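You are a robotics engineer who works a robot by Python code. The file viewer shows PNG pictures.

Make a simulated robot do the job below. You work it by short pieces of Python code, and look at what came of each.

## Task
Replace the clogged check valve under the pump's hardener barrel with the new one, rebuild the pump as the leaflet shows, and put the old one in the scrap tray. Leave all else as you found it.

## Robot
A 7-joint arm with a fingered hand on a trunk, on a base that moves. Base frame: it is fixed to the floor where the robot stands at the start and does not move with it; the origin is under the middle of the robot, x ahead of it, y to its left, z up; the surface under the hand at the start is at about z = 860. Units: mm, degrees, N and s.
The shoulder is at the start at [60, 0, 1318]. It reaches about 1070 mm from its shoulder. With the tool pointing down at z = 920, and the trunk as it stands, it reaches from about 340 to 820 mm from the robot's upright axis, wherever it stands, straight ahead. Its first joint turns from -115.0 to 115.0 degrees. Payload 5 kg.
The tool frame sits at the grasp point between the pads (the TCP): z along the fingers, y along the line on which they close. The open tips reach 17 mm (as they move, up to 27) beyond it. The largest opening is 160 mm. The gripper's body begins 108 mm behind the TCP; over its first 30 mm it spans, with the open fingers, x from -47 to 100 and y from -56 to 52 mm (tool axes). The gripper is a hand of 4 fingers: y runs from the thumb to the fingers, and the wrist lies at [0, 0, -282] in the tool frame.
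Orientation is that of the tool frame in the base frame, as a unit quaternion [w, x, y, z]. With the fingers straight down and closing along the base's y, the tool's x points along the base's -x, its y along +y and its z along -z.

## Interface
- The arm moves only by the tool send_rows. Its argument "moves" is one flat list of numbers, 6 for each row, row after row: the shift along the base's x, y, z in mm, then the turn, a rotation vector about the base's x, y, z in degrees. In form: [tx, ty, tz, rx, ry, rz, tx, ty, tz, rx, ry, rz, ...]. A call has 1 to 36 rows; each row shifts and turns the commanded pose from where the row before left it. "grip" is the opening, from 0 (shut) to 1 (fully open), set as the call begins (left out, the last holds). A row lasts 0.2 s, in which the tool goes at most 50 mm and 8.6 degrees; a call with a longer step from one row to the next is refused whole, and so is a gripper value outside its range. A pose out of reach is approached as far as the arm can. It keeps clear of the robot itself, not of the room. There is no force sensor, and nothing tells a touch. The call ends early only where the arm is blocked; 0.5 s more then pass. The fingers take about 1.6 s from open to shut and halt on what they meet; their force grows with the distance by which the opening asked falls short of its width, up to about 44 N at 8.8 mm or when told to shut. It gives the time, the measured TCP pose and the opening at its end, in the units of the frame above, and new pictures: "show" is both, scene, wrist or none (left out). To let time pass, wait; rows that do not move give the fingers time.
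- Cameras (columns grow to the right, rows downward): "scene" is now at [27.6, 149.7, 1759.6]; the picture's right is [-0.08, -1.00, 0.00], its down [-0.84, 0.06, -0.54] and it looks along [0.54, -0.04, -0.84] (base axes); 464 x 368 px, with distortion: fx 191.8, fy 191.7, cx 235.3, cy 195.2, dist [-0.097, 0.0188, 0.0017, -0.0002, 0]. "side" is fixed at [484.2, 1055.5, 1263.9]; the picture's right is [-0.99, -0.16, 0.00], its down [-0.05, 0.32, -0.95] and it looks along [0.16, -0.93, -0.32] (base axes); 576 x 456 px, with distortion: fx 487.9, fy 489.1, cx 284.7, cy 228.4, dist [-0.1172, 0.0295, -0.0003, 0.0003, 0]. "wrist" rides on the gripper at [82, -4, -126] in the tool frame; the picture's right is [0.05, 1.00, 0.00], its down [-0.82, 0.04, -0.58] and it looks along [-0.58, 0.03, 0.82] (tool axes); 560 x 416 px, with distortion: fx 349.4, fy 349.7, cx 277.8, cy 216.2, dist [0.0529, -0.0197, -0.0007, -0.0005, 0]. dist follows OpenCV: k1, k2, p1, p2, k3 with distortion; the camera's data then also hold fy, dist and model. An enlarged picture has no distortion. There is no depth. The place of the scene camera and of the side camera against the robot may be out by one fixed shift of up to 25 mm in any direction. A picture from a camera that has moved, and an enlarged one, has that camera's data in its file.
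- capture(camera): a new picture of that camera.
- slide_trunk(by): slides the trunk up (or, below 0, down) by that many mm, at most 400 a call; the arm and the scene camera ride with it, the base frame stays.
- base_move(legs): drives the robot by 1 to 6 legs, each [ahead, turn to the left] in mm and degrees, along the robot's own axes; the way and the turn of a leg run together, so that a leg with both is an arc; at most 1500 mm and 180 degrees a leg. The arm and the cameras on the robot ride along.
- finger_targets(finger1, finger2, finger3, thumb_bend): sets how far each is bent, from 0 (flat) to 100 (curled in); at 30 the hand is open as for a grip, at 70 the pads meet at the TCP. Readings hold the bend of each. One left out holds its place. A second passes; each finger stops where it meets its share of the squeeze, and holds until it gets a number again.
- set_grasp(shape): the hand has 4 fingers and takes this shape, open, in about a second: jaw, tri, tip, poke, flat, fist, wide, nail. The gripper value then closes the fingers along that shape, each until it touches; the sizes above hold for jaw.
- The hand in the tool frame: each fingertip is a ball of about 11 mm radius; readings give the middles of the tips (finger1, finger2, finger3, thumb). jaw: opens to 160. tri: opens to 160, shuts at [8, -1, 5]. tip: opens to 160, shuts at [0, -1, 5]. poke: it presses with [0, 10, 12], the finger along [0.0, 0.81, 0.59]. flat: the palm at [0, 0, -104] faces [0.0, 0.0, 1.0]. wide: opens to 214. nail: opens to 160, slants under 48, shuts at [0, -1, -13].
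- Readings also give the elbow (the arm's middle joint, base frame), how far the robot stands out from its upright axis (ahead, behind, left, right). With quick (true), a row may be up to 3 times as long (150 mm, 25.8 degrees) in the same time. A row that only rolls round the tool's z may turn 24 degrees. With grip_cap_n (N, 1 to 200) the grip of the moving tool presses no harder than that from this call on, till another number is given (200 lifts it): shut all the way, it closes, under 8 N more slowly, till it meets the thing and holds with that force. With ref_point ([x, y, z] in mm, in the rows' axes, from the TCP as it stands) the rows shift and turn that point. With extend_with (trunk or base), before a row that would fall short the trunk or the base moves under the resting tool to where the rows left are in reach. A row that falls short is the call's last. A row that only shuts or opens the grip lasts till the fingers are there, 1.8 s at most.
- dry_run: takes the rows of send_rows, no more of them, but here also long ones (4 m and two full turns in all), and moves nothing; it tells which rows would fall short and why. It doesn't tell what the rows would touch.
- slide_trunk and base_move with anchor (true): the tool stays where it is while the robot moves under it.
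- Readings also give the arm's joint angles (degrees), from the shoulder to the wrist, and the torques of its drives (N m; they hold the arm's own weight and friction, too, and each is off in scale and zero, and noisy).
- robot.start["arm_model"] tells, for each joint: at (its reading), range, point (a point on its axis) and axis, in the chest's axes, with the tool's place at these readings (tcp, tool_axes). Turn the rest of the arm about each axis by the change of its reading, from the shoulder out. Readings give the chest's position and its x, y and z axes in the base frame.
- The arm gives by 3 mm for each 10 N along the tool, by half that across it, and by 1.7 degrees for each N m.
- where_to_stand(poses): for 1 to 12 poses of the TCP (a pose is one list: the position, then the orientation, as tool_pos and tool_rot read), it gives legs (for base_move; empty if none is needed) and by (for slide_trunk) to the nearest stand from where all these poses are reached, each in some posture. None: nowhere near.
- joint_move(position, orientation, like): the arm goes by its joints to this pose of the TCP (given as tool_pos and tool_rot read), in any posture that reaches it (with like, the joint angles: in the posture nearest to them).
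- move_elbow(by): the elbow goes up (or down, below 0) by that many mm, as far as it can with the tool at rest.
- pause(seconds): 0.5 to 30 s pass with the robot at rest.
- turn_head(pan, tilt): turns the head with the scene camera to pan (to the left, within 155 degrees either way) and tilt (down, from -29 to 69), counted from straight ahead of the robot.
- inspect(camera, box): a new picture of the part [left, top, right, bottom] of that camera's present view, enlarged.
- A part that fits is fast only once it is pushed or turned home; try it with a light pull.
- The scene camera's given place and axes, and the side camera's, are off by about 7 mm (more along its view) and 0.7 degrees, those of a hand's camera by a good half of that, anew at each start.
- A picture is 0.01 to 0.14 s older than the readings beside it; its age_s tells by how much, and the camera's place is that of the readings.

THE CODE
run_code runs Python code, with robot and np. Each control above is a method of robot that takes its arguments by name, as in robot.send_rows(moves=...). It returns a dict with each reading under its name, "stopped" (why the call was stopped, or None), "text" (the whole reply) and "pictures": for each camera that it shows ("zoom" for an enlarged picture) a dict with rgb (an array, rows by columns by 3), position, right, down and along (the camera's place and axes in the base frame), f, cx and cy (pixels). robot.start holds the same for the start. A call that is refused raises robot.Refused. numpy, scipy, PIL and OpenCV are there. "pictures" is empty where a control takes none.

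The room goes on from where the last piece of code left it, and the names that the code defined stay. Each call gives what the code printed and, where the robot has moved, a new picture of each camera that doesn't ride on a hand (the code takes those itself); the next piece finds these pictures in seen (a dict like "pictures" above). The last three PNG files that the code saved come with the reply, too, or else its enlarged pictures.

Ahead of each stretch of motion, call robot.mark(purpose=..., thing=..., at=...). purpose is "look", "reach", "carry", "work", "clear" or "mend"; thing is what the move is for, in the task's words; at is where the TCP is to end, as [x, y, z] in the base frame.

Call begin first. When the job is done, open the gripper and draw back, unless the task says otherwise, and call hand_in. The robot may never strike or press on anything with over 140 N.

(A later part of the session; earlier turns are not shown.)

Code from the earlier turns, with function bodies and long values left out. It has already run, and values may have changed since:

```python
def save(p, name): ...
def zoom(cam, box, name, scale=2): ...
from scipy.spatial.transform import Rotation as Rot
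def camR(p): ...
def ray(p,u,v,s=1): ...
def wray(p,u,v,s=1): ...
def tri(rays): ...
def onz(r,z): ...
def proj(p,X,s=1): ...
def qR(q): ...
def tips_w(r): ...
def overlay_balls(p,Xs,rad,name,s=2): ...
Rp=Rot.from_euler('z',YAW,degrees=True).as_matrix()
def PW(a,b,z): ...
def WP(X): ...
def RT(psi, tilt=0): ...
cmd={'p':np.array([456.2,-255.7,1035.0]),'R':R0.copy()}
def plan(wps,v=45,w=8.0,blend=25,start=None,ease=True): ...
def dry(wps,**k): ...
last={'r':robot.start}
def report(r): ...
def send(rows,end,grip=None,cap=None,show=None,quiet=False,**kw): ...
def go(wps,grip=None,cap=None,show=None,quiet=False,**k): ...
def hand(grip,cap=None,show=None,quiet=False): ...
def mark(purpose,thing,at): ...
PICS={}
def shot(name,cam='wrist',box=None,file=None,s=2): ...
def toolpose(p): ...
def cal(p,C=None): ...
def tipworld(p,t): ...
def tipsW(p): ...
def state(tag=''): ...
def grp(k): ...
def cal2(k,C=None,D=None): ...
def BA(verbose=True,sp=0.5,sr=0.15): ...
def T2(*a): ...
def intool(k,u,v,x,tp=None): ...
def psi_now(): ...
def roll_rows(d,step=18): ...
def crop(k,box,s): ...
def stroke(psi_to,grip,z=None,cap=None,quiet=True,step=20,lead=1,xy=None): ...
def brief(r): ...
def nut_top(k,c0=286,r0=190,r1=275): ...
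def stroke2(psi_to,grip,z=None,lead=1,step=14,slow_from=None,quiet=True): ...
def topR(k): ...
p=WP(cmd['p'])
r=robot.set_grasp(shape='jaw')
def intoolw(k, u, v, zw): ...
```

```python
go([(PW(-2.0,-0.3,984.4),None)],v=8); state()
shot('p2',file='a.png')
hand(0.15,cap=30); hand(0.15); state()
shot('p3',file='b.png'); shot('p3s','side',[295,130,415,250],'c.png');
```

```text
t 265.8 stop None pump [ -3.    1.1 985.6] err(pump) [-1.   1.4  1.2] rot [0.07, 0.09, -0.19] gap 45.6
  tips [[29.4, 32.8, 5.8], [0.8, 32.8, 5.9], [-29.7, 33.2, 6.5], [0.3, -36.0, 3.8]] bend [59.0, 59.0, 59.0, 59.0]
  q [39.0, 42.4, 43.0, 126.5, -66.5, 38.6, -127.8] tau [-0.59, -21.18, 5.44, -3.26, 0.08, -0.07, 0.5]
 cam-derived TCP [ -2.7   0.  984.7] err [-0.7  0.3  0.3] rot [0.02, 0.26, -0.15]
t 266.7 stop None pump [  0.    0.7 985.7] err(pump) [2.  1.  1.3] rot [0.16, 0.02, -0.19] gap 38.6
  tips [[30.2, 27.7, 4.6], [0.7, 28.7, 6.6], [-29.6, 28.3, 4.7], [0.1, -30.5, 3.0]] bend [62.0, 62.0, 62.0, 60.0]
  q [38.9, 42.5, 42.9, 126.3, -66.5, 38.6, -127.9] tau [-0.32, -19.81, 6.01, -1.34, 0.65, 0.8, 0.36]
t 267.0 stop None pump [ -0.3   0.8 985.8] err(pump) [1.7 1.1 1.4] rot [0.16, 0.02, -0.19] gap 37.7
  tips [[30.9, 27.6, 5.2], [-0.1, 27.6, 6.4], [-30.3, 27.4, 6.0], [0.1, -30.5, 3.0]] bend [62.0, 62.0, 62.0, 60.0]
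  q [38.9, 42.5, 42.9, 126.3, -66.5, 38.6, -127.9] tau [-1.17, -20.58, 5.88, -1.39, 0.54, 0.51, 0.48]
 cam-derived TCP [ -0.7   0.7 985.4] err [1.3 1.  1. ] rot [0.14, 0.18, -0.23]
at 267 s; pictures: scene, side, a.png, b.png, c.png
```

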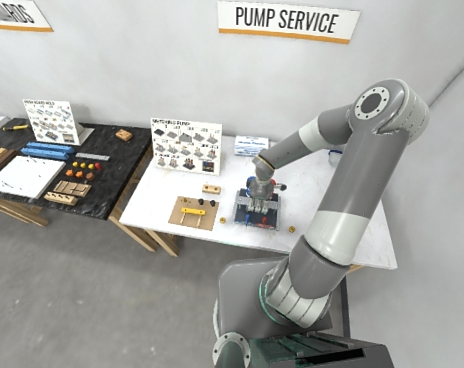

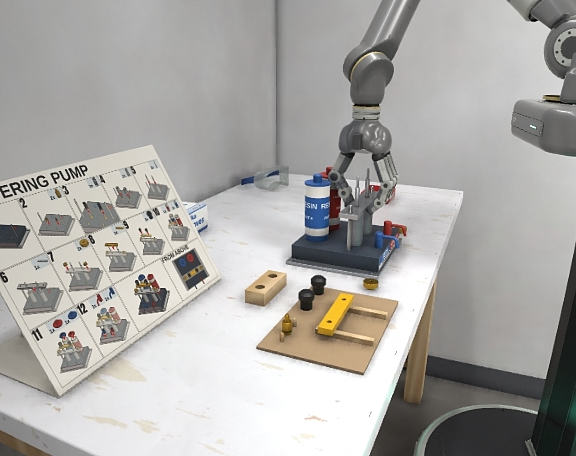

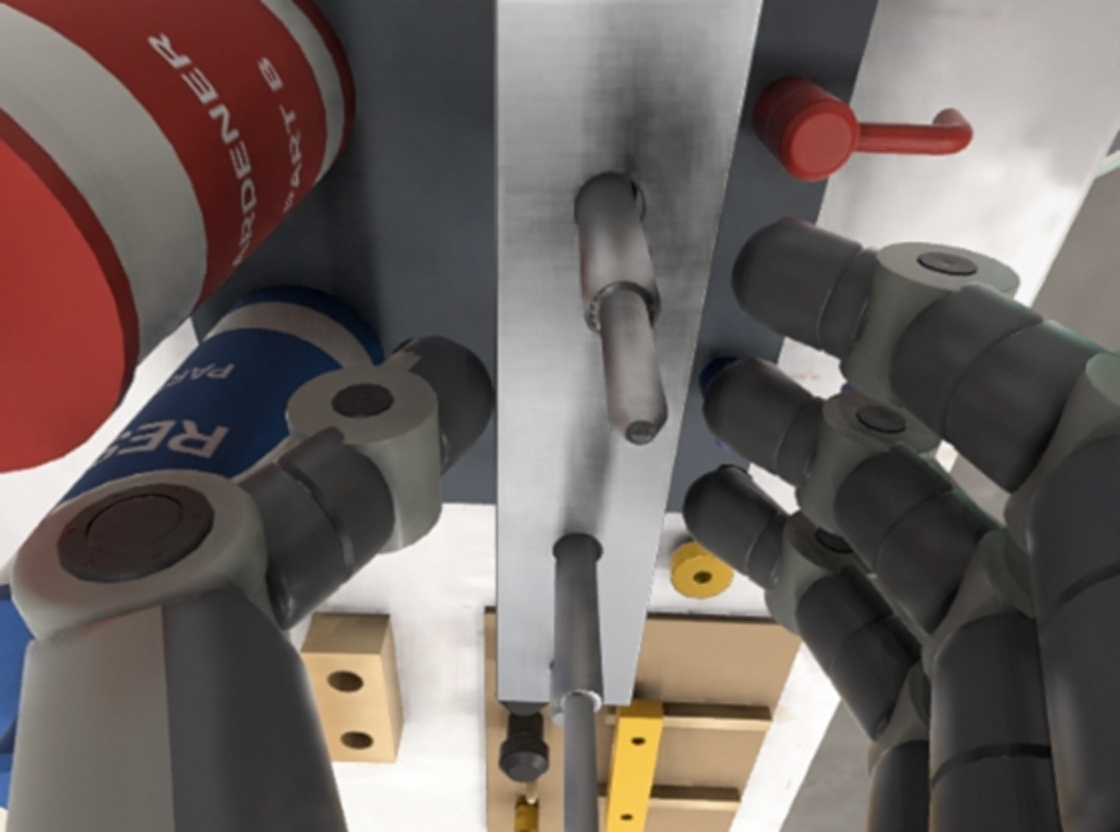

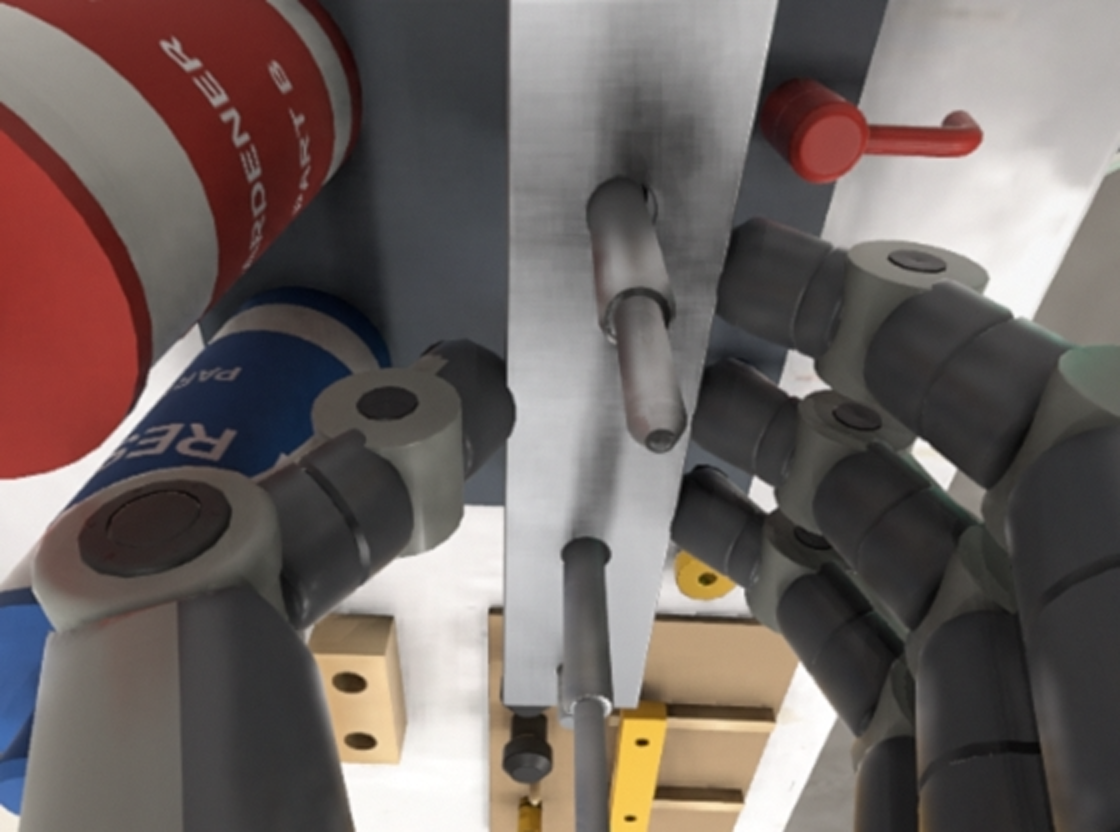

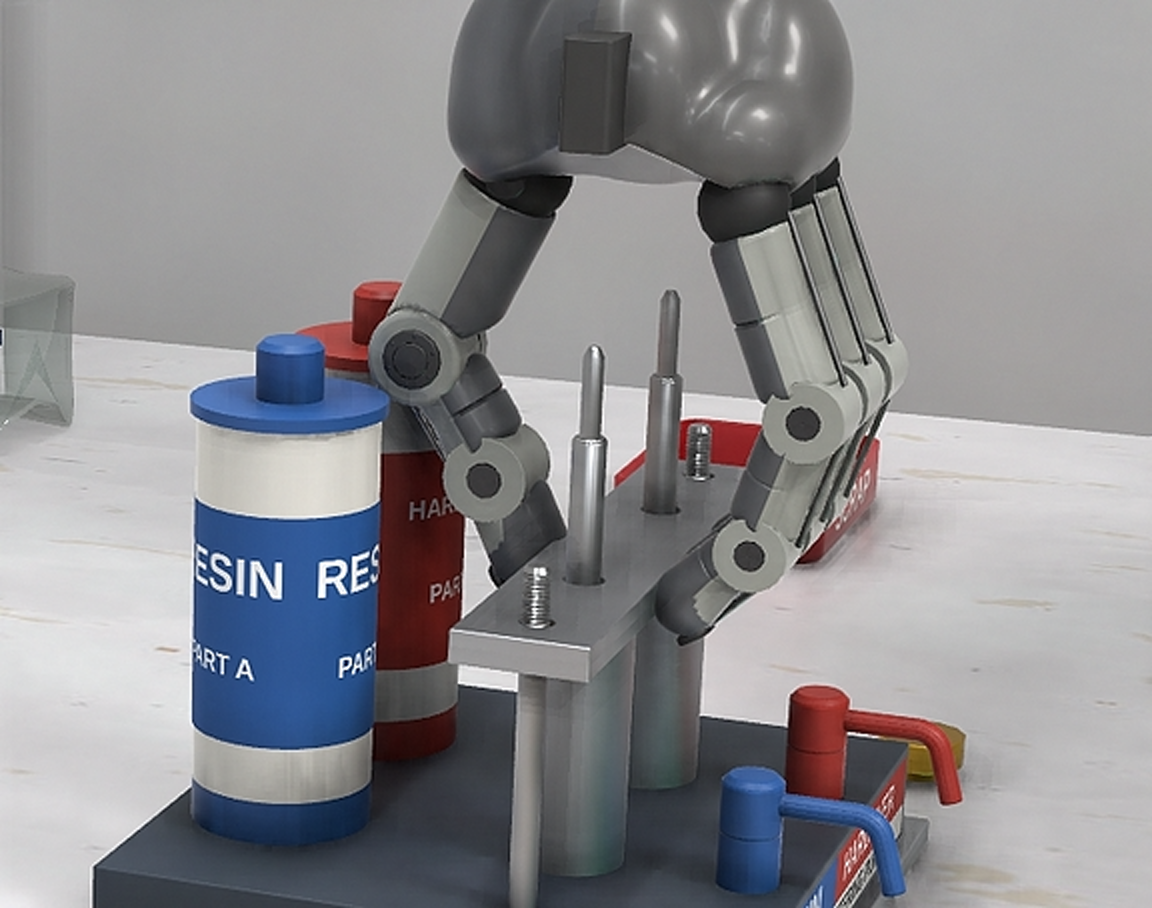

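```python
mark('carry','top plate of the pump',PW(-117,327,886))
go([(PW(-0.7,0,985),None,2),(PW(-0.7,0,1013),None,6)],blend=0.5); state()
shot('p4',file='b.png'); shot('p4s','side',[295,130,415,250],'c.png');
```

```text
t 268.7 stop None pump [   0.5   -0.2 1014.9] err(pump) [ 1.2 -0.2  1.9] rot [0.14, 0.18, -0.26] gap 37.8
  tips [[30.5, 28.1, 5.8], [0.2, 27.8, 6.4], [-30.3, 27.4, 6.0], [0.2, -29.2, 2.9]] bend [62.0, 62.0, 62.0, 61.0]
  q [42.1, 39.4, 46.9, 126.6, -62.5, 41.7, -132.7] tau [0.04, -20.03, 5.94, -4.24, 0.27, 0.06, 0.33]
 cam-derived TCP [   0.8   -0.  1013.7] err [ 1.5 -0.   0.7] rot [0.13, 0.07, -0.41]
at 269 s; pictures: scene, side, b.png, c.png
```

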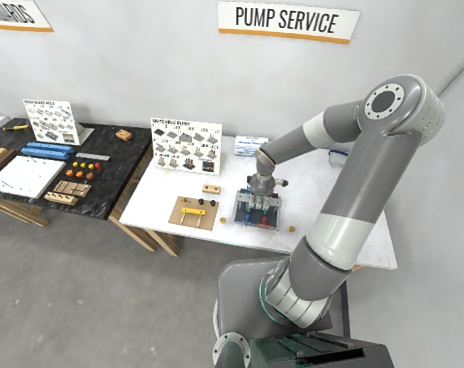

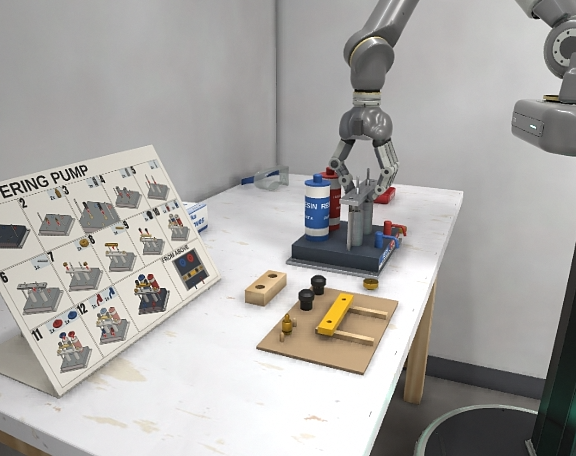

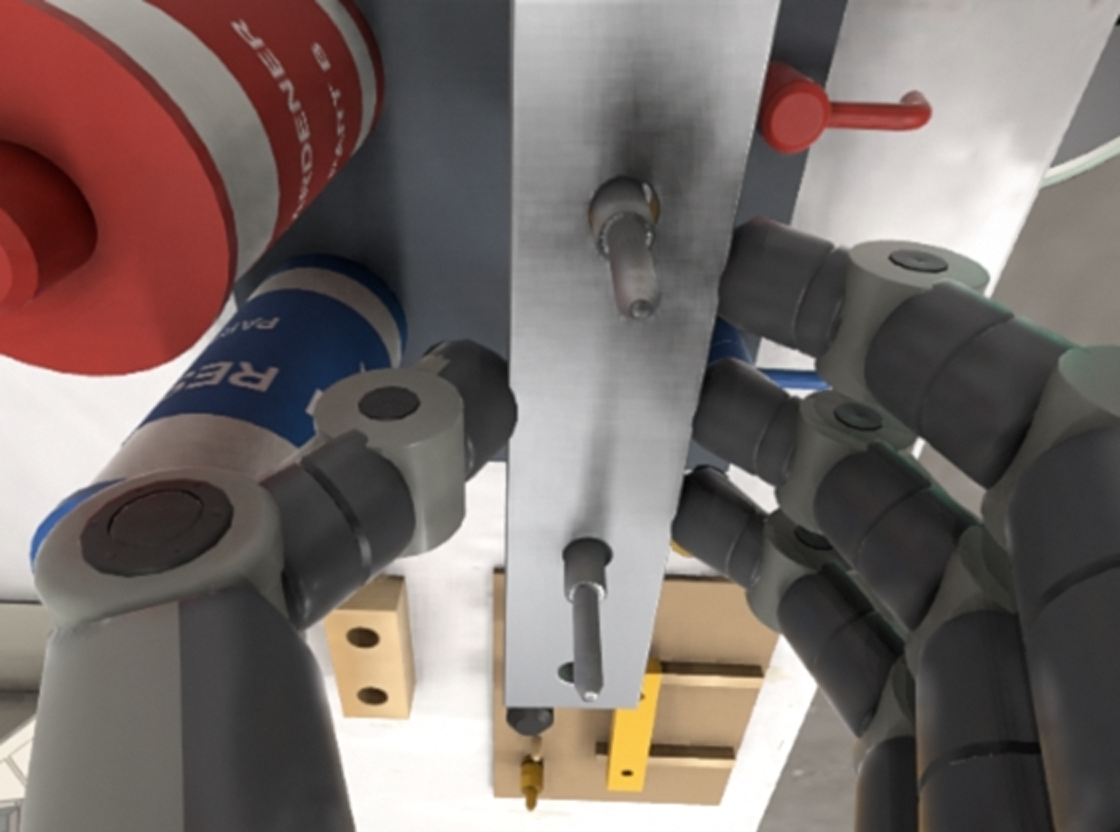

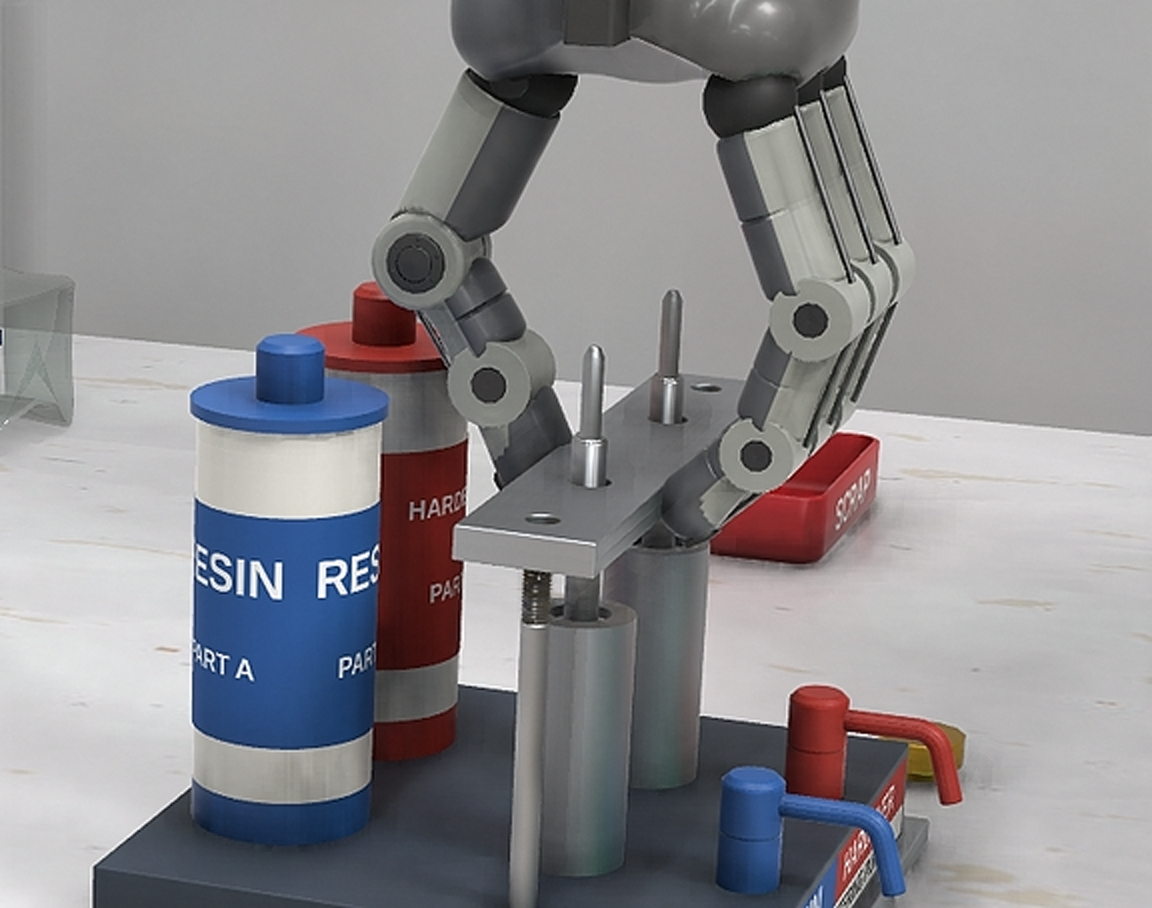

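```python
go([(PW(-0.7,0,1040),None,9),(PW(-0.7,0,1066),None,14),(PW(-0.7,0,1100),None,30),(PW(-100,270,1075),None),(PW(-117,327,980),None),(PW(-117,327,897),None,30)],blend=[2,2,22,60,40]); state()
shot('p5',file='b.png'); shot('p5s','side',[290,250,430,390],'c.png'); shot('p5t','side',[315,155,411,261],'a.png');
```

```text
t 272.9 stop None pump [-115.6  328.7  898.5] err(pump) [1.4 1.7 1.5] rot [0.07, 0.09, -0.19] gap 37.5
  tips [[30.5, 28.1, 5.8], [0.2, 27.8, 6.4], [-30.3, 27.4, 6.0], [0.2, -29.2, 2.9]] bend [62.0, 62.0, 62.0, 61.0]
  q [-10.6, 60.3, 37.5, 105.5, -72.0, 42.9, -89.7] tau [-0.22, -27.78, 7.5, -3.52, 0.08, -0.2, 0.39]
 cam-derived TCP [-115.9  327.5  897.5] err [1.1 0.5 0.5] rot [0.07, 0.1, -0.18]
at 273 s; pictures: scene, side, b.png, c.png, a.png
```

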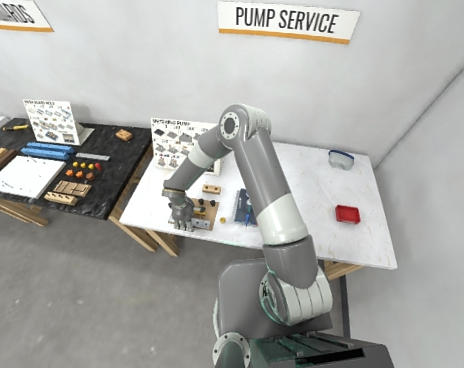

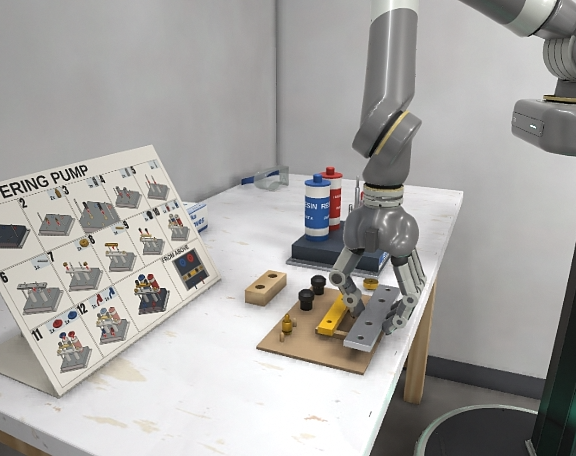

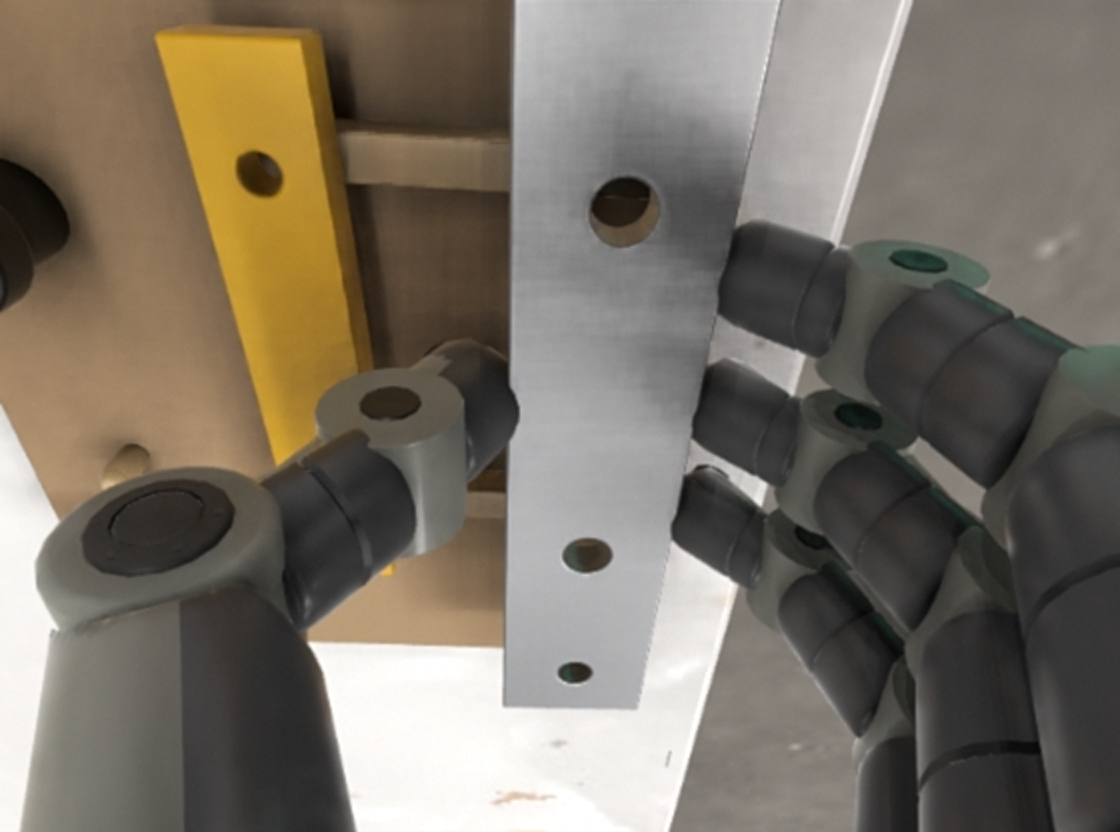

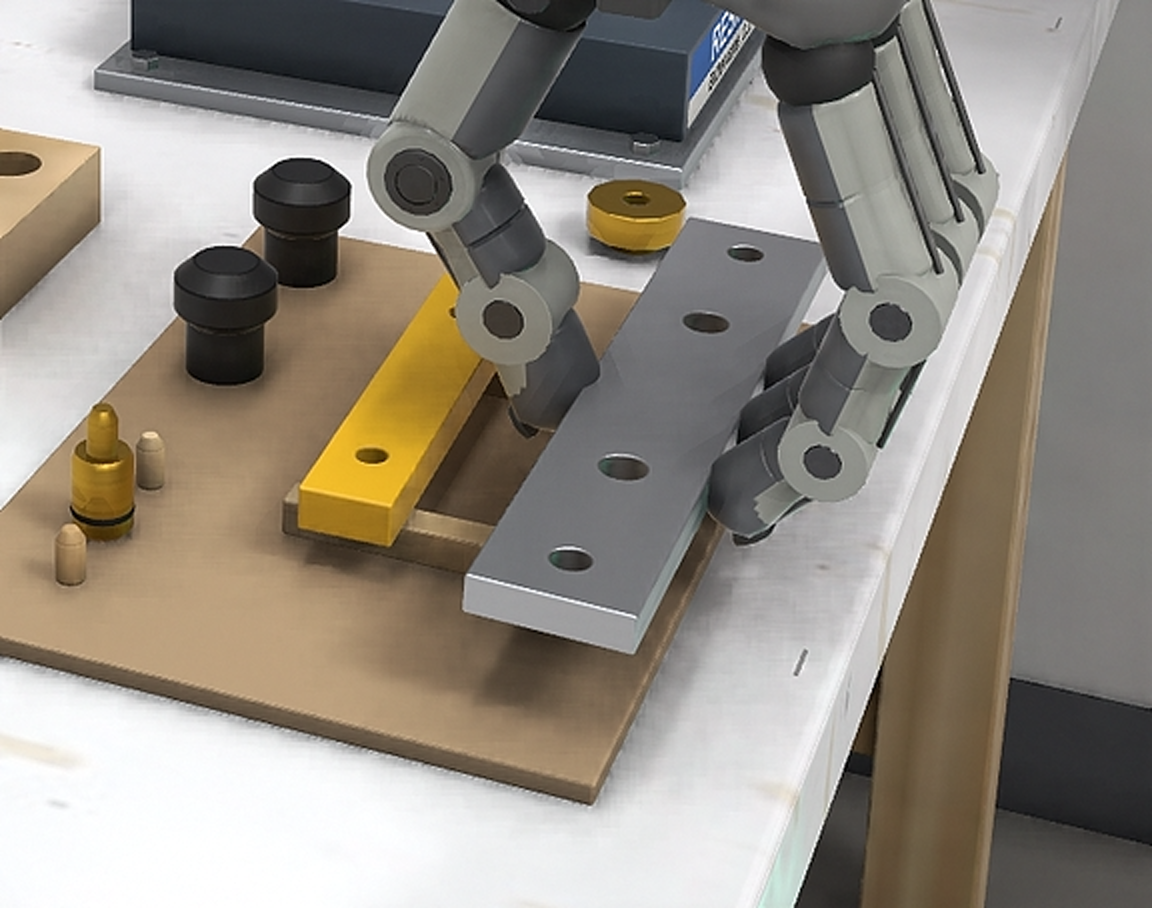

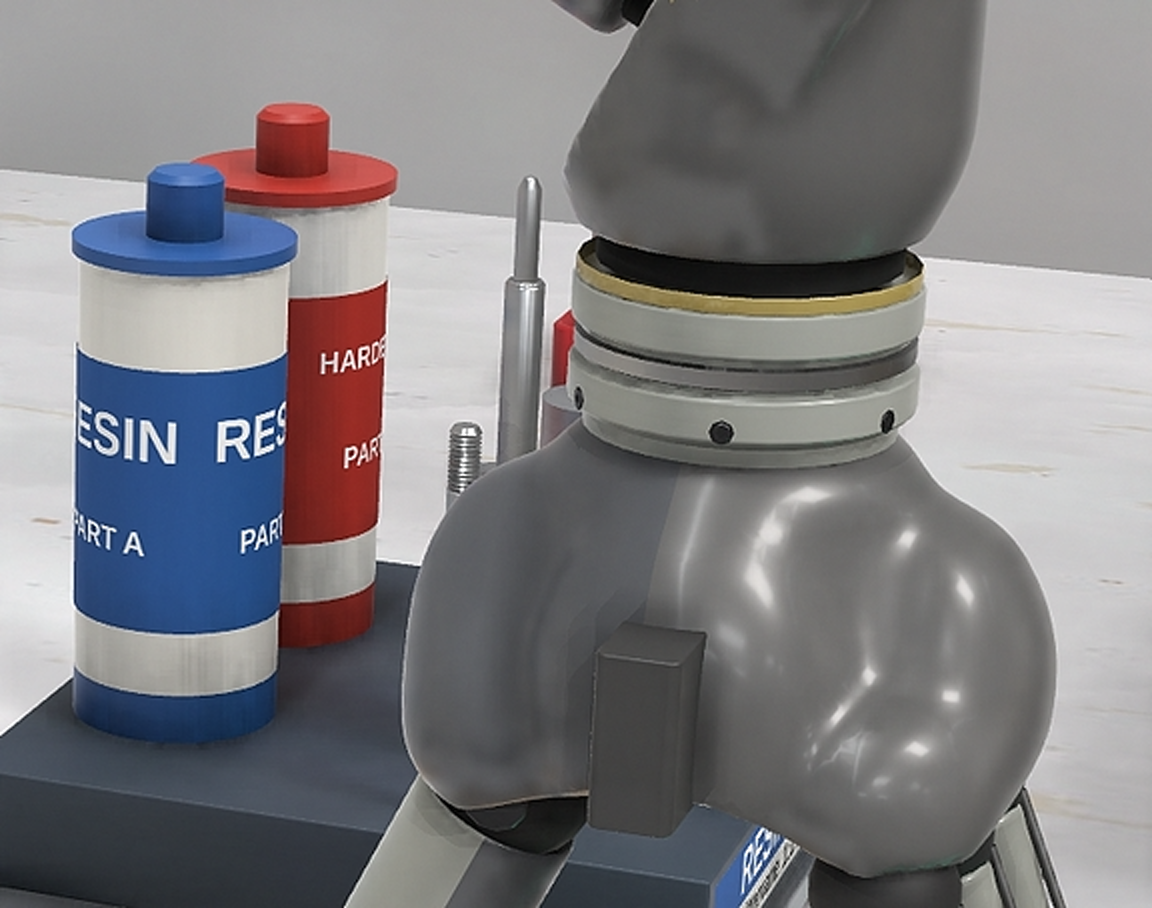

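```python
H=[T2(('p5',624,211),('p5s',705,322)),T2(('p5',587,555),('p5s',623,466)),T2(('p5',574,672),('p5s',570,559))]
for X,e in H: print(WP(X),e)
zt=np.mean([h[0][2] for h in H[:2]]); drop=float(np.clip(zt-9-875.6,10.5,13)); print(zt,drop)
go([(PW(-117,327,897-drop),None)],v=4); state()
shot('p6s','side',[290,250,430,390],'a.png')
mark('clear','top plate of the pump',PW(-117,327,960))
hand(0.29); PL_park=dict(cmd)
shot('p6',file='b.png');shot('p7s','side',[290,250,430,390],'c.png');
```

```text
[-117.2  284.4  898.1] [0.6, 0.6]
[-117.   367.1  898.5] [0.4, 0.4]
[-116.7  412.7  898.3] [0.4, 0.4]
898.2723750463288 13.0
t 274.1 stop None pump [-117.1  327.6  885.6] err(pump) [-0.1  0.6  1.6] rot [0.14, 0.18, -0.1] gap 37.5
  tips [[30.5, 28.1, 5.8], [0.2, 27.8, 6.4], [-30.3, 27.4, 6.0], [0.2, -29.2, 2.9]] bend [62.0, 62.0, 62.0, 61.0]
  q [-11.4, 61.7, 36.5, 104.8, -72.7, 42.0, -88.8] tau [-0.72, -26.93, 6.72, -3.62, 0.02, -0.24, 0.29]
 cam-derived TCP [-116.7  327.7  885.6] err [0.3 0.7 1.6] rot [-0.02, 0.16, -0.37]
t 275.4 stop None pump [-117.1  327.8  885.5] err(pump) [-0.1  0.8  1.5] rot [0.14, 0.18, -0.19] gap 45.9
  tips [[30.1, 32.3, 6.2], [0.2, 32.3, 5.7], [-30.1, 32.9, 5.4], [0.0, -35.8, 4.0]] bend [59.0, 59.0, 59.0, 59.0]
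  q [-11.4, 61.7, 36.4, 104.9, -72.7, 41.9, -88.7] tau [-0.26, -27.3, 7.13, -2.61, 0.07, -0.13, 0.44]
at 275 s; pictures: scene, side, a.png, b.png, c.png
```

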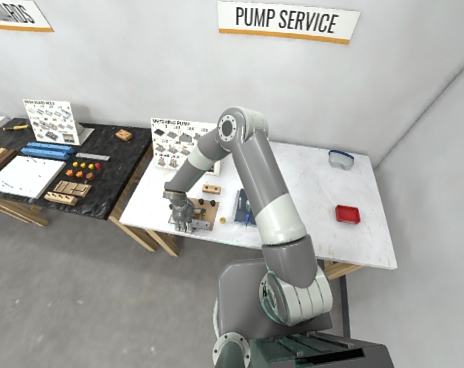

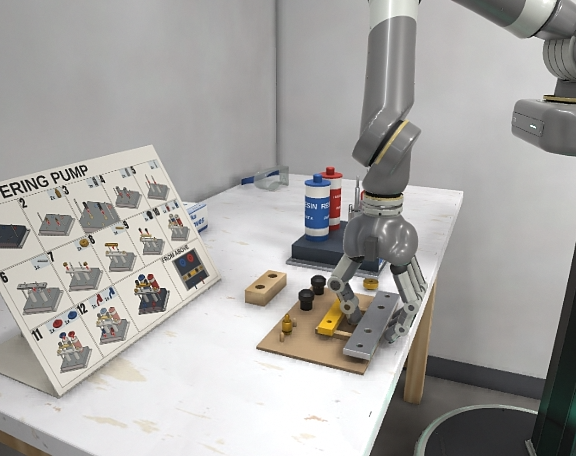

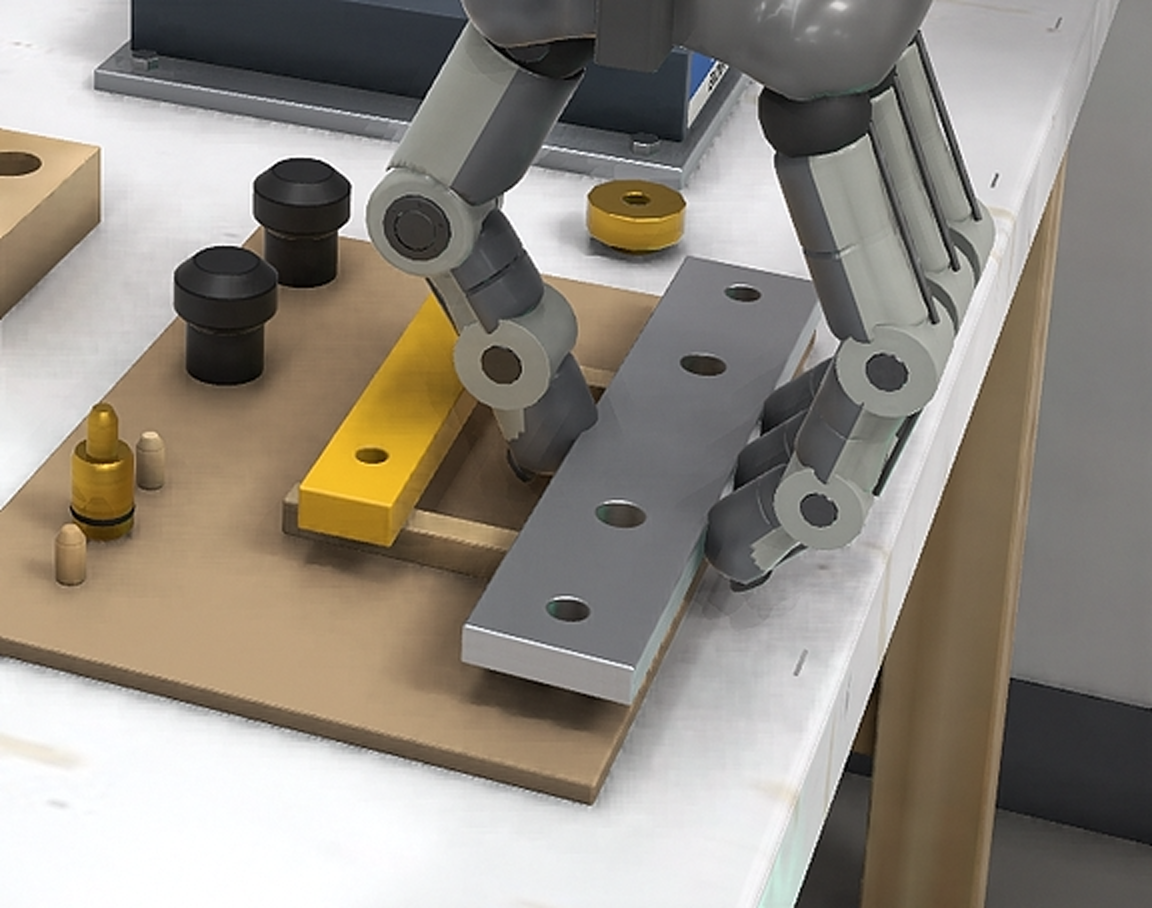

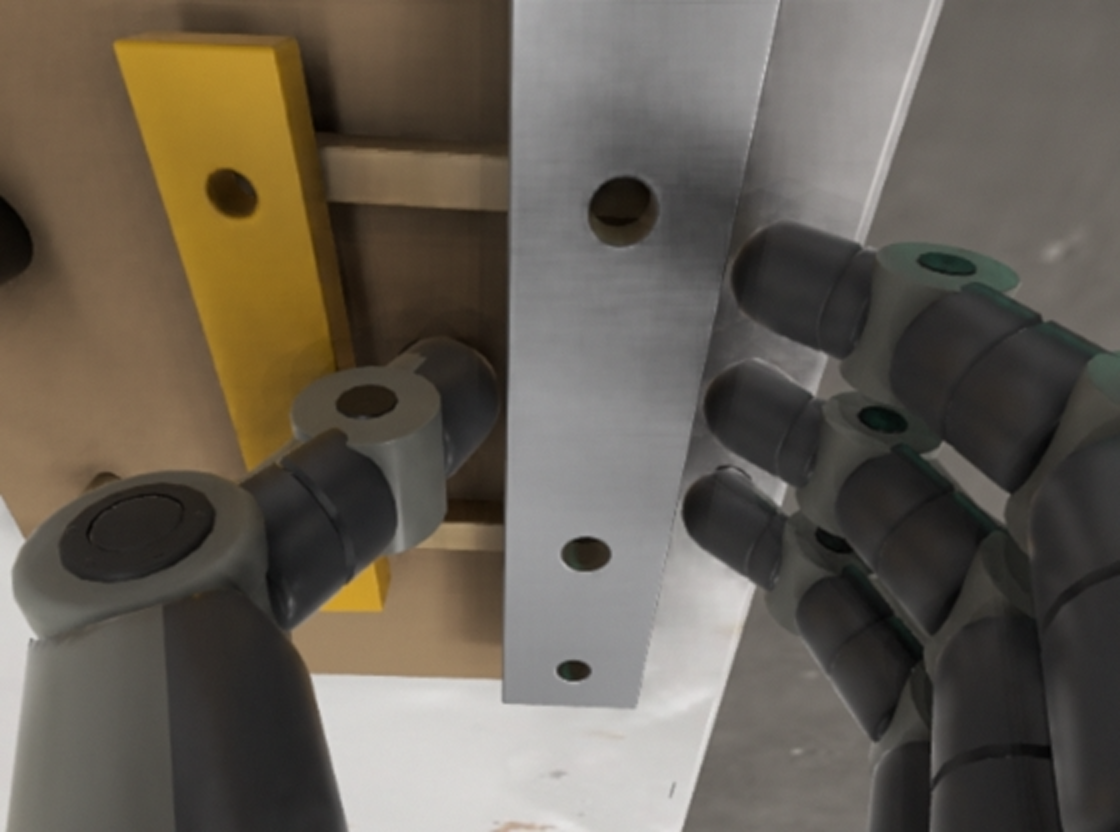

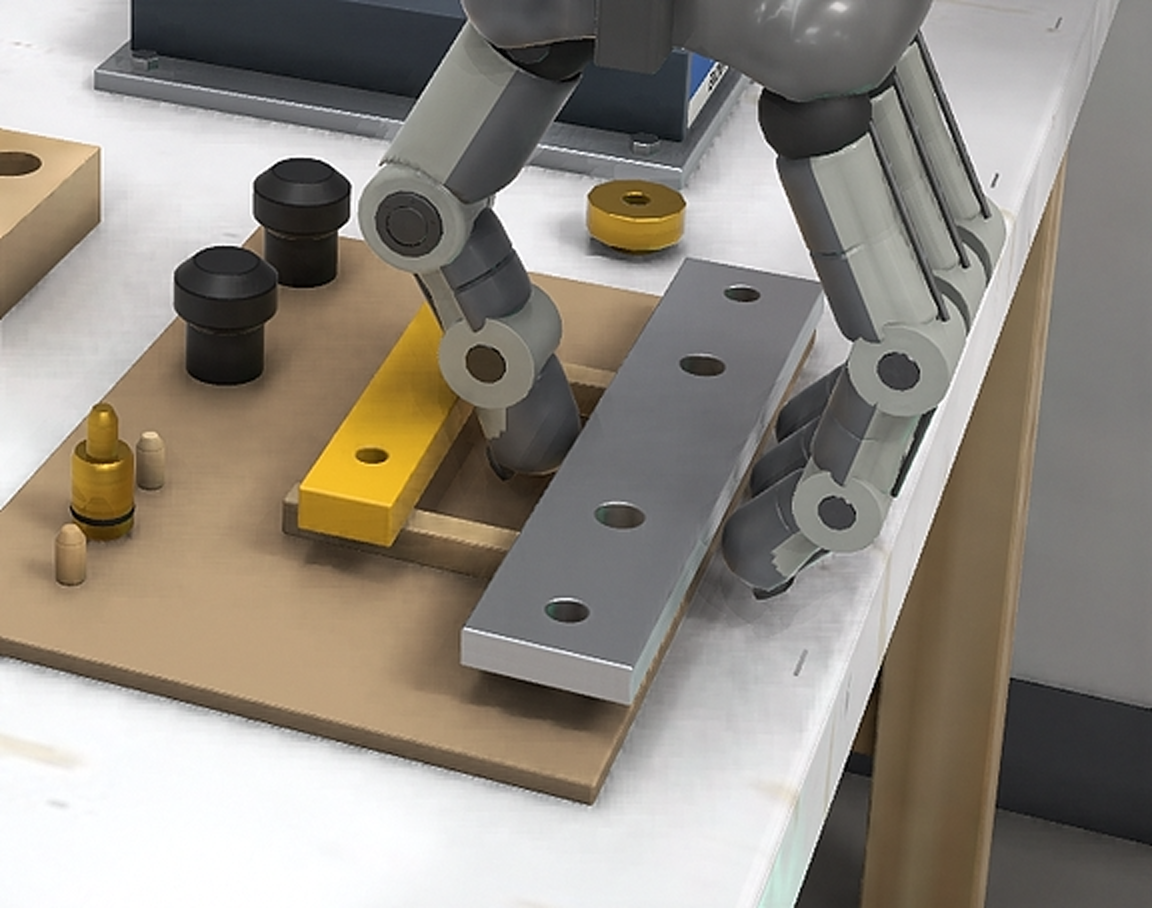

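```python
X,e=T2(('zC1',172,600),('zS2',764,633)); print('block corner',WP(X),e)
X,e=T2(('zC1',644,677),('zS2',1008,276)); print('block corner',WP(X),e)
X,e=T2(('nR0',881,236),('zS2',1008,276)); print('block corner',WP(X),e)
ZB=900.
FB={2:[(80.8,-64.9),(107.8,-34.5),(124,-15)],27:[(72.7,-57.7),(87,-19.5),(93.4,3.5)],58:[(62,-51.5),(50.7,-11.2),(34,6)],65:[(56.5,-50),(41.5,-10.8),(22,5.6)],70:[(52.7,-49.5),(34.8,-12.4),(12.6,3.5)]}
TB={58:[(-64.4,-52.8),(-43,-16.9),(-35,4)],63:[(-59.5,-50),(-35.2,-16),(-24.8,3.2)],65:[(-56.1,-50.4),(-30.7,-17.4),(-21.3,3.3)],70:[(-51,-49.5),(-23,-17.5),(-13,3.5)]}
def byy(Tab,y):
    ks=sorted(Tab,key=lambda k:abs(Tab[k][2][0])); ys=[abs(Tab[k][2][0]) for k in ks]; A=np.array([Tab[k] for k in ks]).reshape(len(ks),6)
    return np.array([np.interp(abs(y),ys,A[:,j]) for j in range(6)]).reshape(3,2)
def hand_spheres(gap,idle=(94,124)):
    S=[]
    def chain(x,base,J,rads,nm,hw):
        pts=[base]+[tuple(j) for j in J]
        for i in range(3):
            for t in np.linspace(0,1,7):
                y,z=np.array(pts[i])*(1-t)+np.array(pts[i+1])*t; S.append((x,y,z,rads[i],nm))
        for i in (1,2):
            for ang in np.linspace(0,2*np.pi,10,endpoint=False):
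                for sx in (-1,1): S.append((x+sx*(hw[i-1]-3),pts[i][0]+(rads[i-1]-3)*np.cos(ang),pts[i][1]+(rads[i-1]-3)*np.sin(ang),3.5,nm))
    chain(0,(36.6,-105),byy(FB,gap/2+10.5),(13,12,11),'f2',(12.5,12))
    chain(0,(-36,-103),byy(TB,gap/2+12),(14.5,13,12),'th',(16,14))
    for y in idle:
        for x in (-30,30): chain(x,(36.6,-105),byy(FB,y),(13,12,11),'idle',(12.5,12))
    for x in (-27,0,27): S.append((x,33,-126,21,'palm'))
    for x,y in ((0,-35),(-15,-25),(15,-25)): S.append((x,y,-128,24,'palm'))
    for x in (-21,21): S.append((x,0,-138,30,'palm'))
    S+= [(-54,0,-131,11,'box'),(-54,0,-146,11,'box'),(88,-8,-133,20,'cam'),(62,-8,-133,10,'cam')]
    return np.array([s[:4] for s in S],float),[s[4] for s in S]
ENV={'resR':(90,-42.1,24.7,ZB,1026),'lidR':(90,-42.1,27.7,1026,1031),'lkR':(90,-42.1,9,1031,1045),'resB':(90,42.1,24.7,ZB,1026),'lidB':(90,42.1,27.7,1026,1031),'lkB':(90,42.1,9,1031,1045),
'spR':(-52.6,-41.8,9,ZB,932.3),'spR2':(-70,-41.8,4,920,929),'spR3':(-85,-41.8,5,905,929),'spB':(-52.6,41.8,9,ZB,932.3),'spB2':(-70,41.8,4,920,929),'spB3':(-85,41.8,5,905,929),'tieR':(0,-88,4,ZB,1000),'tieL':(0,88,4,ZB,1000),'barL':(0,42,14.5,ZB,975),'rodL':(0,42,6,975,1026),'pinL':(0,42,5,1026,1051)}
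def clear(pos,Rm,gap,env=ENV,idle=(94,124),top=3):
    S,nm=hand_spheres(gap,idle); C=(np.array(pos)+S[:,:3]@(Rp.T@Rm).T); out=[]
    for k,(a,b,r,z0,z1) in env.items():
        dr=np.hypot(C[:,0]-a,C[:,1]-b)-r; dz=np.maximum(z0-C[:,2],C[:,2]-z1)
        d=np.where((dr>0)&(dz>0),np.hypot(dr,dz),np.maximum(dr,dz))-S[:,3]; i=d.argmin(); out.append((round(float(d[i]),1),k,nm[i]))
    return sorted(out)[:top]
def RT2(psi,lean):  # lean about the pinch axis: palm goes toward the tool's +x (camera side)
    return RT(psi)@Rot.from_euler('y',-lean,degrees=True).as_matrix()
print(Rp.T@RT2(50,10)@np.array([0,0,-1.]), Rp.T@RT(50)@np.array([1.,0,0]))
for psi in (35,40,45,50,55,60,120,125,130):
    for lean in (0,10):
        res=sorted(sum([clear((0,-42,z),RT2(psi,lean),27) for z in (917,930,950,980)],[]))
        seen_=set(); o=[]
        for x in res:
            if x[1] not in seen_: seen_.add(x[1]); o.append(x)
        print(psi,lean,o[:3])
```

```text
block corner [-69.6 102.3 898.4] [0.3, 0.3]
block corner [ -69.9 -103.7  899. ] [0.6, 0.6]
block corner [ -69.7 -104.2  899.4] [0.6, 0.6]
[-0.1 -0.1  1. ] [-0.6 -0.8  0. ]
35 0 [(-9.3, 'barL', 'idle'), (-4.5, 'spB3', 'idle'), (-0.8, 'rodL', 'idle')]
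35 10 [(-5.3, 'tieR', 'th'), (-4.1, 'spB3', 'idle'), (-1.7, 'barL', 'idle')]
40 0 [(-4.3, 'spB', 'idle'), (-3.5, 'barL', 'idle'), (3.8, 'spB3', 'idle')]
40 10 [(-3.7, 'spB', 'idle'), (-1.3, 'tieR', 'th'), (5.5, 'spB3', 'idle')]
45 0 [(-11.7, 'spB', 'idle'), (2.2, 'barL', 'idle'), (9.8, 'spB2', 'idle')]
45 10 [(-11.8, 'spB', 'idle'), (2.4, 'tieR', 'th'), (9.2, 'spB2', 'idle')]
50 0 [(-19.6, 'spB', 'idle'), (2.3, 'spB2', 'idle'), (5.3, 'spB3', 'idle')]
50 10 [(-19.7, 'spB', 'idle'), (2.4, 'spB2', 'idle'), (4.3, 'spB3', 'idle')]
55 0 [(-11.5, 'spB', 'idle'), (-3.5, 'spB2', 'idle'), (-3.5, 'spB3', 'idle')]
55 10 [(-11.1, 'spB', 'idle'), (-3.4, 'spB2', 'idle'), (-1.9, 'spB3', 'idle')]
60 0 [(-6.4, 'spB3', 'idle'), (-4.7, 'spB', 'idle'), (-3.6, 'spB2', 'idle')]
60 10 [(-3.6, 'spB2', 'idle'), (-2.8, 'spR3', 'idle'), (-2.5, 'spB', 'idle')]
120 0 [(0.1, 'spR3', 'idle'), (1.5, 'lidR', 'th'), (4.5, 'resR', 'th')]
120 10 [(-4.7, 'lidR', 'th'), (-4.2, 'resR', 'th'), (5.3, 'tieR', 'idle')]
125 0 [(6.3, 'spR3', 'idle'), (6.9, 'tieR', 'idle'), (7.6, 'lidR', 'th')]
125 10 [(-0.9, 'lidR', 'th'), (1.2, 'resR', 'th'), (3.3, 'tieR', 'idle')]
130 0 [(4.0, 'tieR', 'idle'), (12.5, 'lidR', 'palm'), (12.5, 'spR', 'f2')]
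130 10 [(-1.0, 'lidR', 'palm'), (2.2, 'tieR', 'idle'), (3.9, 'resR', 'palm')]
at 275 s; pictures: none, as the robot has not moved
```

```python
ZB=899.
def scan(psi,lean,gap=27,zs=(917,930,950,980),idle=(94,108,124),env=ENV):
    res=sorted(sum([clear((0,-42,z),RT2(psi,lean),gap,env,idle) for z in zs],[])); seen_=set(); o=[]
    for x in res:
        if x[1] not in seen_: seen_.add(x[1]); o.append(x)
    return o[:3]
for idle in [(94,108,124),(124,)]:
    R_=[]
    for psi in range(-180,180,4):
        for lean in (-15,-8,0,8,15):
            o=scan(psi,lean,idle=idle); R_.append((o[0][0],psi,lean,o))
    R_.sort(reverse=True); print(idle)
    for x in R_[:12]: print(x[1:])
```

```text
(94, 108, 124)
(132, -8, [(9.7, 'tieR', 'idle'), (11.5, 'spR', 'f2'), (13.6, 'spR3', 'idle')])
(128, -8, [(7.7, 'spR3', 'idle'), (8.8, 'spR', 'f2'), (12.7, 'tieR', 'idle')])
(140, -15, [(7.0, 'pinL', 'palm'), (7.6, 'barL', 'th'), (9.4, 'rodL', 'palm')])
(136, -8, [(6.9, 'tieR', 'idle'), (14.3, 'spR', 'f2'), (14.8, 'pinL', 'palm')])
(136, -15, [(6.8, 'pinL', 'palm'), (8.8, 'rodL', 'palm'), (12.1, 'barL', 'th')])
(132, -15, [(5.5, 'pinL', 'palm'), (6.5, 'rodL', 'palm'), (9.2, 'spR', 'f2')])
(128, 0, [(5.3, 'tieR', 'idle'), (10.6, 'spR3', 'idle'), (11.1, 'spR', 'f2')])
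(124, 0, [(5.0, 'spR3', 'idle'), (6.3, 'lidR', 'th'), (7.5, 'tieR', 'idle')])
(140, -8, [(4.1, 'tieR', 'idle'), (14.6, 'barL', 'th'), (15.8, 'pinL', 'palm')])
(144, -15, [(3.5, 'barL', 'th'), (7.7, 'pinL', 'palm'), (9.2, 'tieR', 'idle')])
(128, -15, [(3.5, 'pinL', 'palm'), (4.6, 'rodL', 'palm'), (6.4, 'spR', 'f2')])
(132, 0, [(2.7, 'tieR', 'idle'), (12.7, 'lidR', 'palm'), (13.9, 'spR', 'f2')])
(124,)
(132, -8, [(11.5, 'spR', 'f2'), (12.7, 'tieR', 'idle'), (14.1, 'pinL', 'palm')])
(136, -8, [(10.0, 'tieR', 'idle'), (14.3, 'spR', 'f2'), (14.8, 'pinL', 'palm')])
(128, -8, [(8.8, 'spR', 'f2'), (13.9, 'pinL', 'palm'), (15.4, 'tieR', 'idle')])
(140, -8, [(7.3, 'tieR', 'idle'), (14.6, 'barL', 'th'), (15.8, 'pinL', 'palm')])
(140, -15, [(7.0, 'pinL', 'palm'), (7.6, 'barL', 'th'), (9.4, 'rodL', 'palm')])
(128, 0, [(7.0, 'tieR', 'idle'), (11.1, 'spR', 'f2'), (11.3, 'lidR', 'th')])
(136, -15, [(6.8, 'pinL', 'palm'), (8.8, 'rodL', 'palm'), (12.1, 'barL', 'th')])
(124, 0, [(6.3, 'lidR', 'th'), (8.2, 'spR', 'f2'), (9.1, 'tieR', 'idle')])
(48, 8, [(6.1, 'spB2', 'idle'), (6.7, 'spB', 'idle'), (7.1, 'tieR', 'th')])
(124, -8, [(6.0, 'spR', 'f2'), (12.8, 'lidR', 'th'), (14.0, 'pinL', 'palm')])
(132, -15, [(5.5, 'pinL', 'palm'), (6.5, 'rodL', 'palm'), (9.2, 'spR', 'f2')])
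(132, 0, [(5.2, 'tieR', 'idle'), (12.7, 'lidR', 'palm'), (13.9, 'spR', 'f2')])
at 275 s; pictures: none, as the robot has not moved
```

```python
print('leaflet corner',WP(onz(wray(cal2('zC2'),690,14,2),860)))
mark('reach','hardener plunger of the pump',PW(0,-42,1021))
go([(PW(-117,327,900),None,15),(PW(-112,318,985),None,40),(PW(-30,110,1110),None)],blend=[3,50])
r=robot.set_grasp(shape='tip'); last['r']=r
go([(PW(0,-42,1110),None,26),(PW(0,-42,1075),None,12)],grip=0.16,blend=20); state()
shot('g0',file='a.png'); shot('g0s','side',[315,135,411,251],'b.png');
```

```text
leaflet corner [219.7 251.2 860. ]
t 277.8 stop None pump [ -31.8  109.6 1110.9] err(pump) [-1.8 -0.4  0.9] rot [0.32, 0.04, -0.1] gap 47.3
  tips [[30.1, 32.3, 6.2], [0.2, 32.3, 5.7], [-30.1, 32.9, 5.4], [0.0, -35.8, 4.0]] bend [59.0, 59.0, 59.0, 58.0]
  q [37.2, 30.5, 60.2, 123.8, -51.6, 53.8, -132.6] tau [-0.82, -16.66, 5.67, -5.74, 0.13, -0.01, 0.42]
t 281.2 stop None pump [   0.2  -41.5 1076. ] err(pump) [0.2 0.5 1. ] rot [0.02, -0.16, -0.19] gap 30.8
  tips [[30.1, 123.8, -13.5], [0.2, 20.9, 6.2], [-29.3, 124.0, -14.7], [0.3, -30.5, 4.3]] bend [2.0, 65.0, 2.0, 61.0]
  q [55.8, 32.2, 56.5, 127.7, -54.8, 48.1, -147.3] tau [0.4, -17.07, 5.85, -5.13, 0.14, -0.06, 0.49]
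 cam-derived TCP [   2.   -41.3 1076.2] err [2.  0.7 1.2] rot [-0.12, -0.19, -0.21]
at 281 s; pictures: scene, side, a.png, b.png
```

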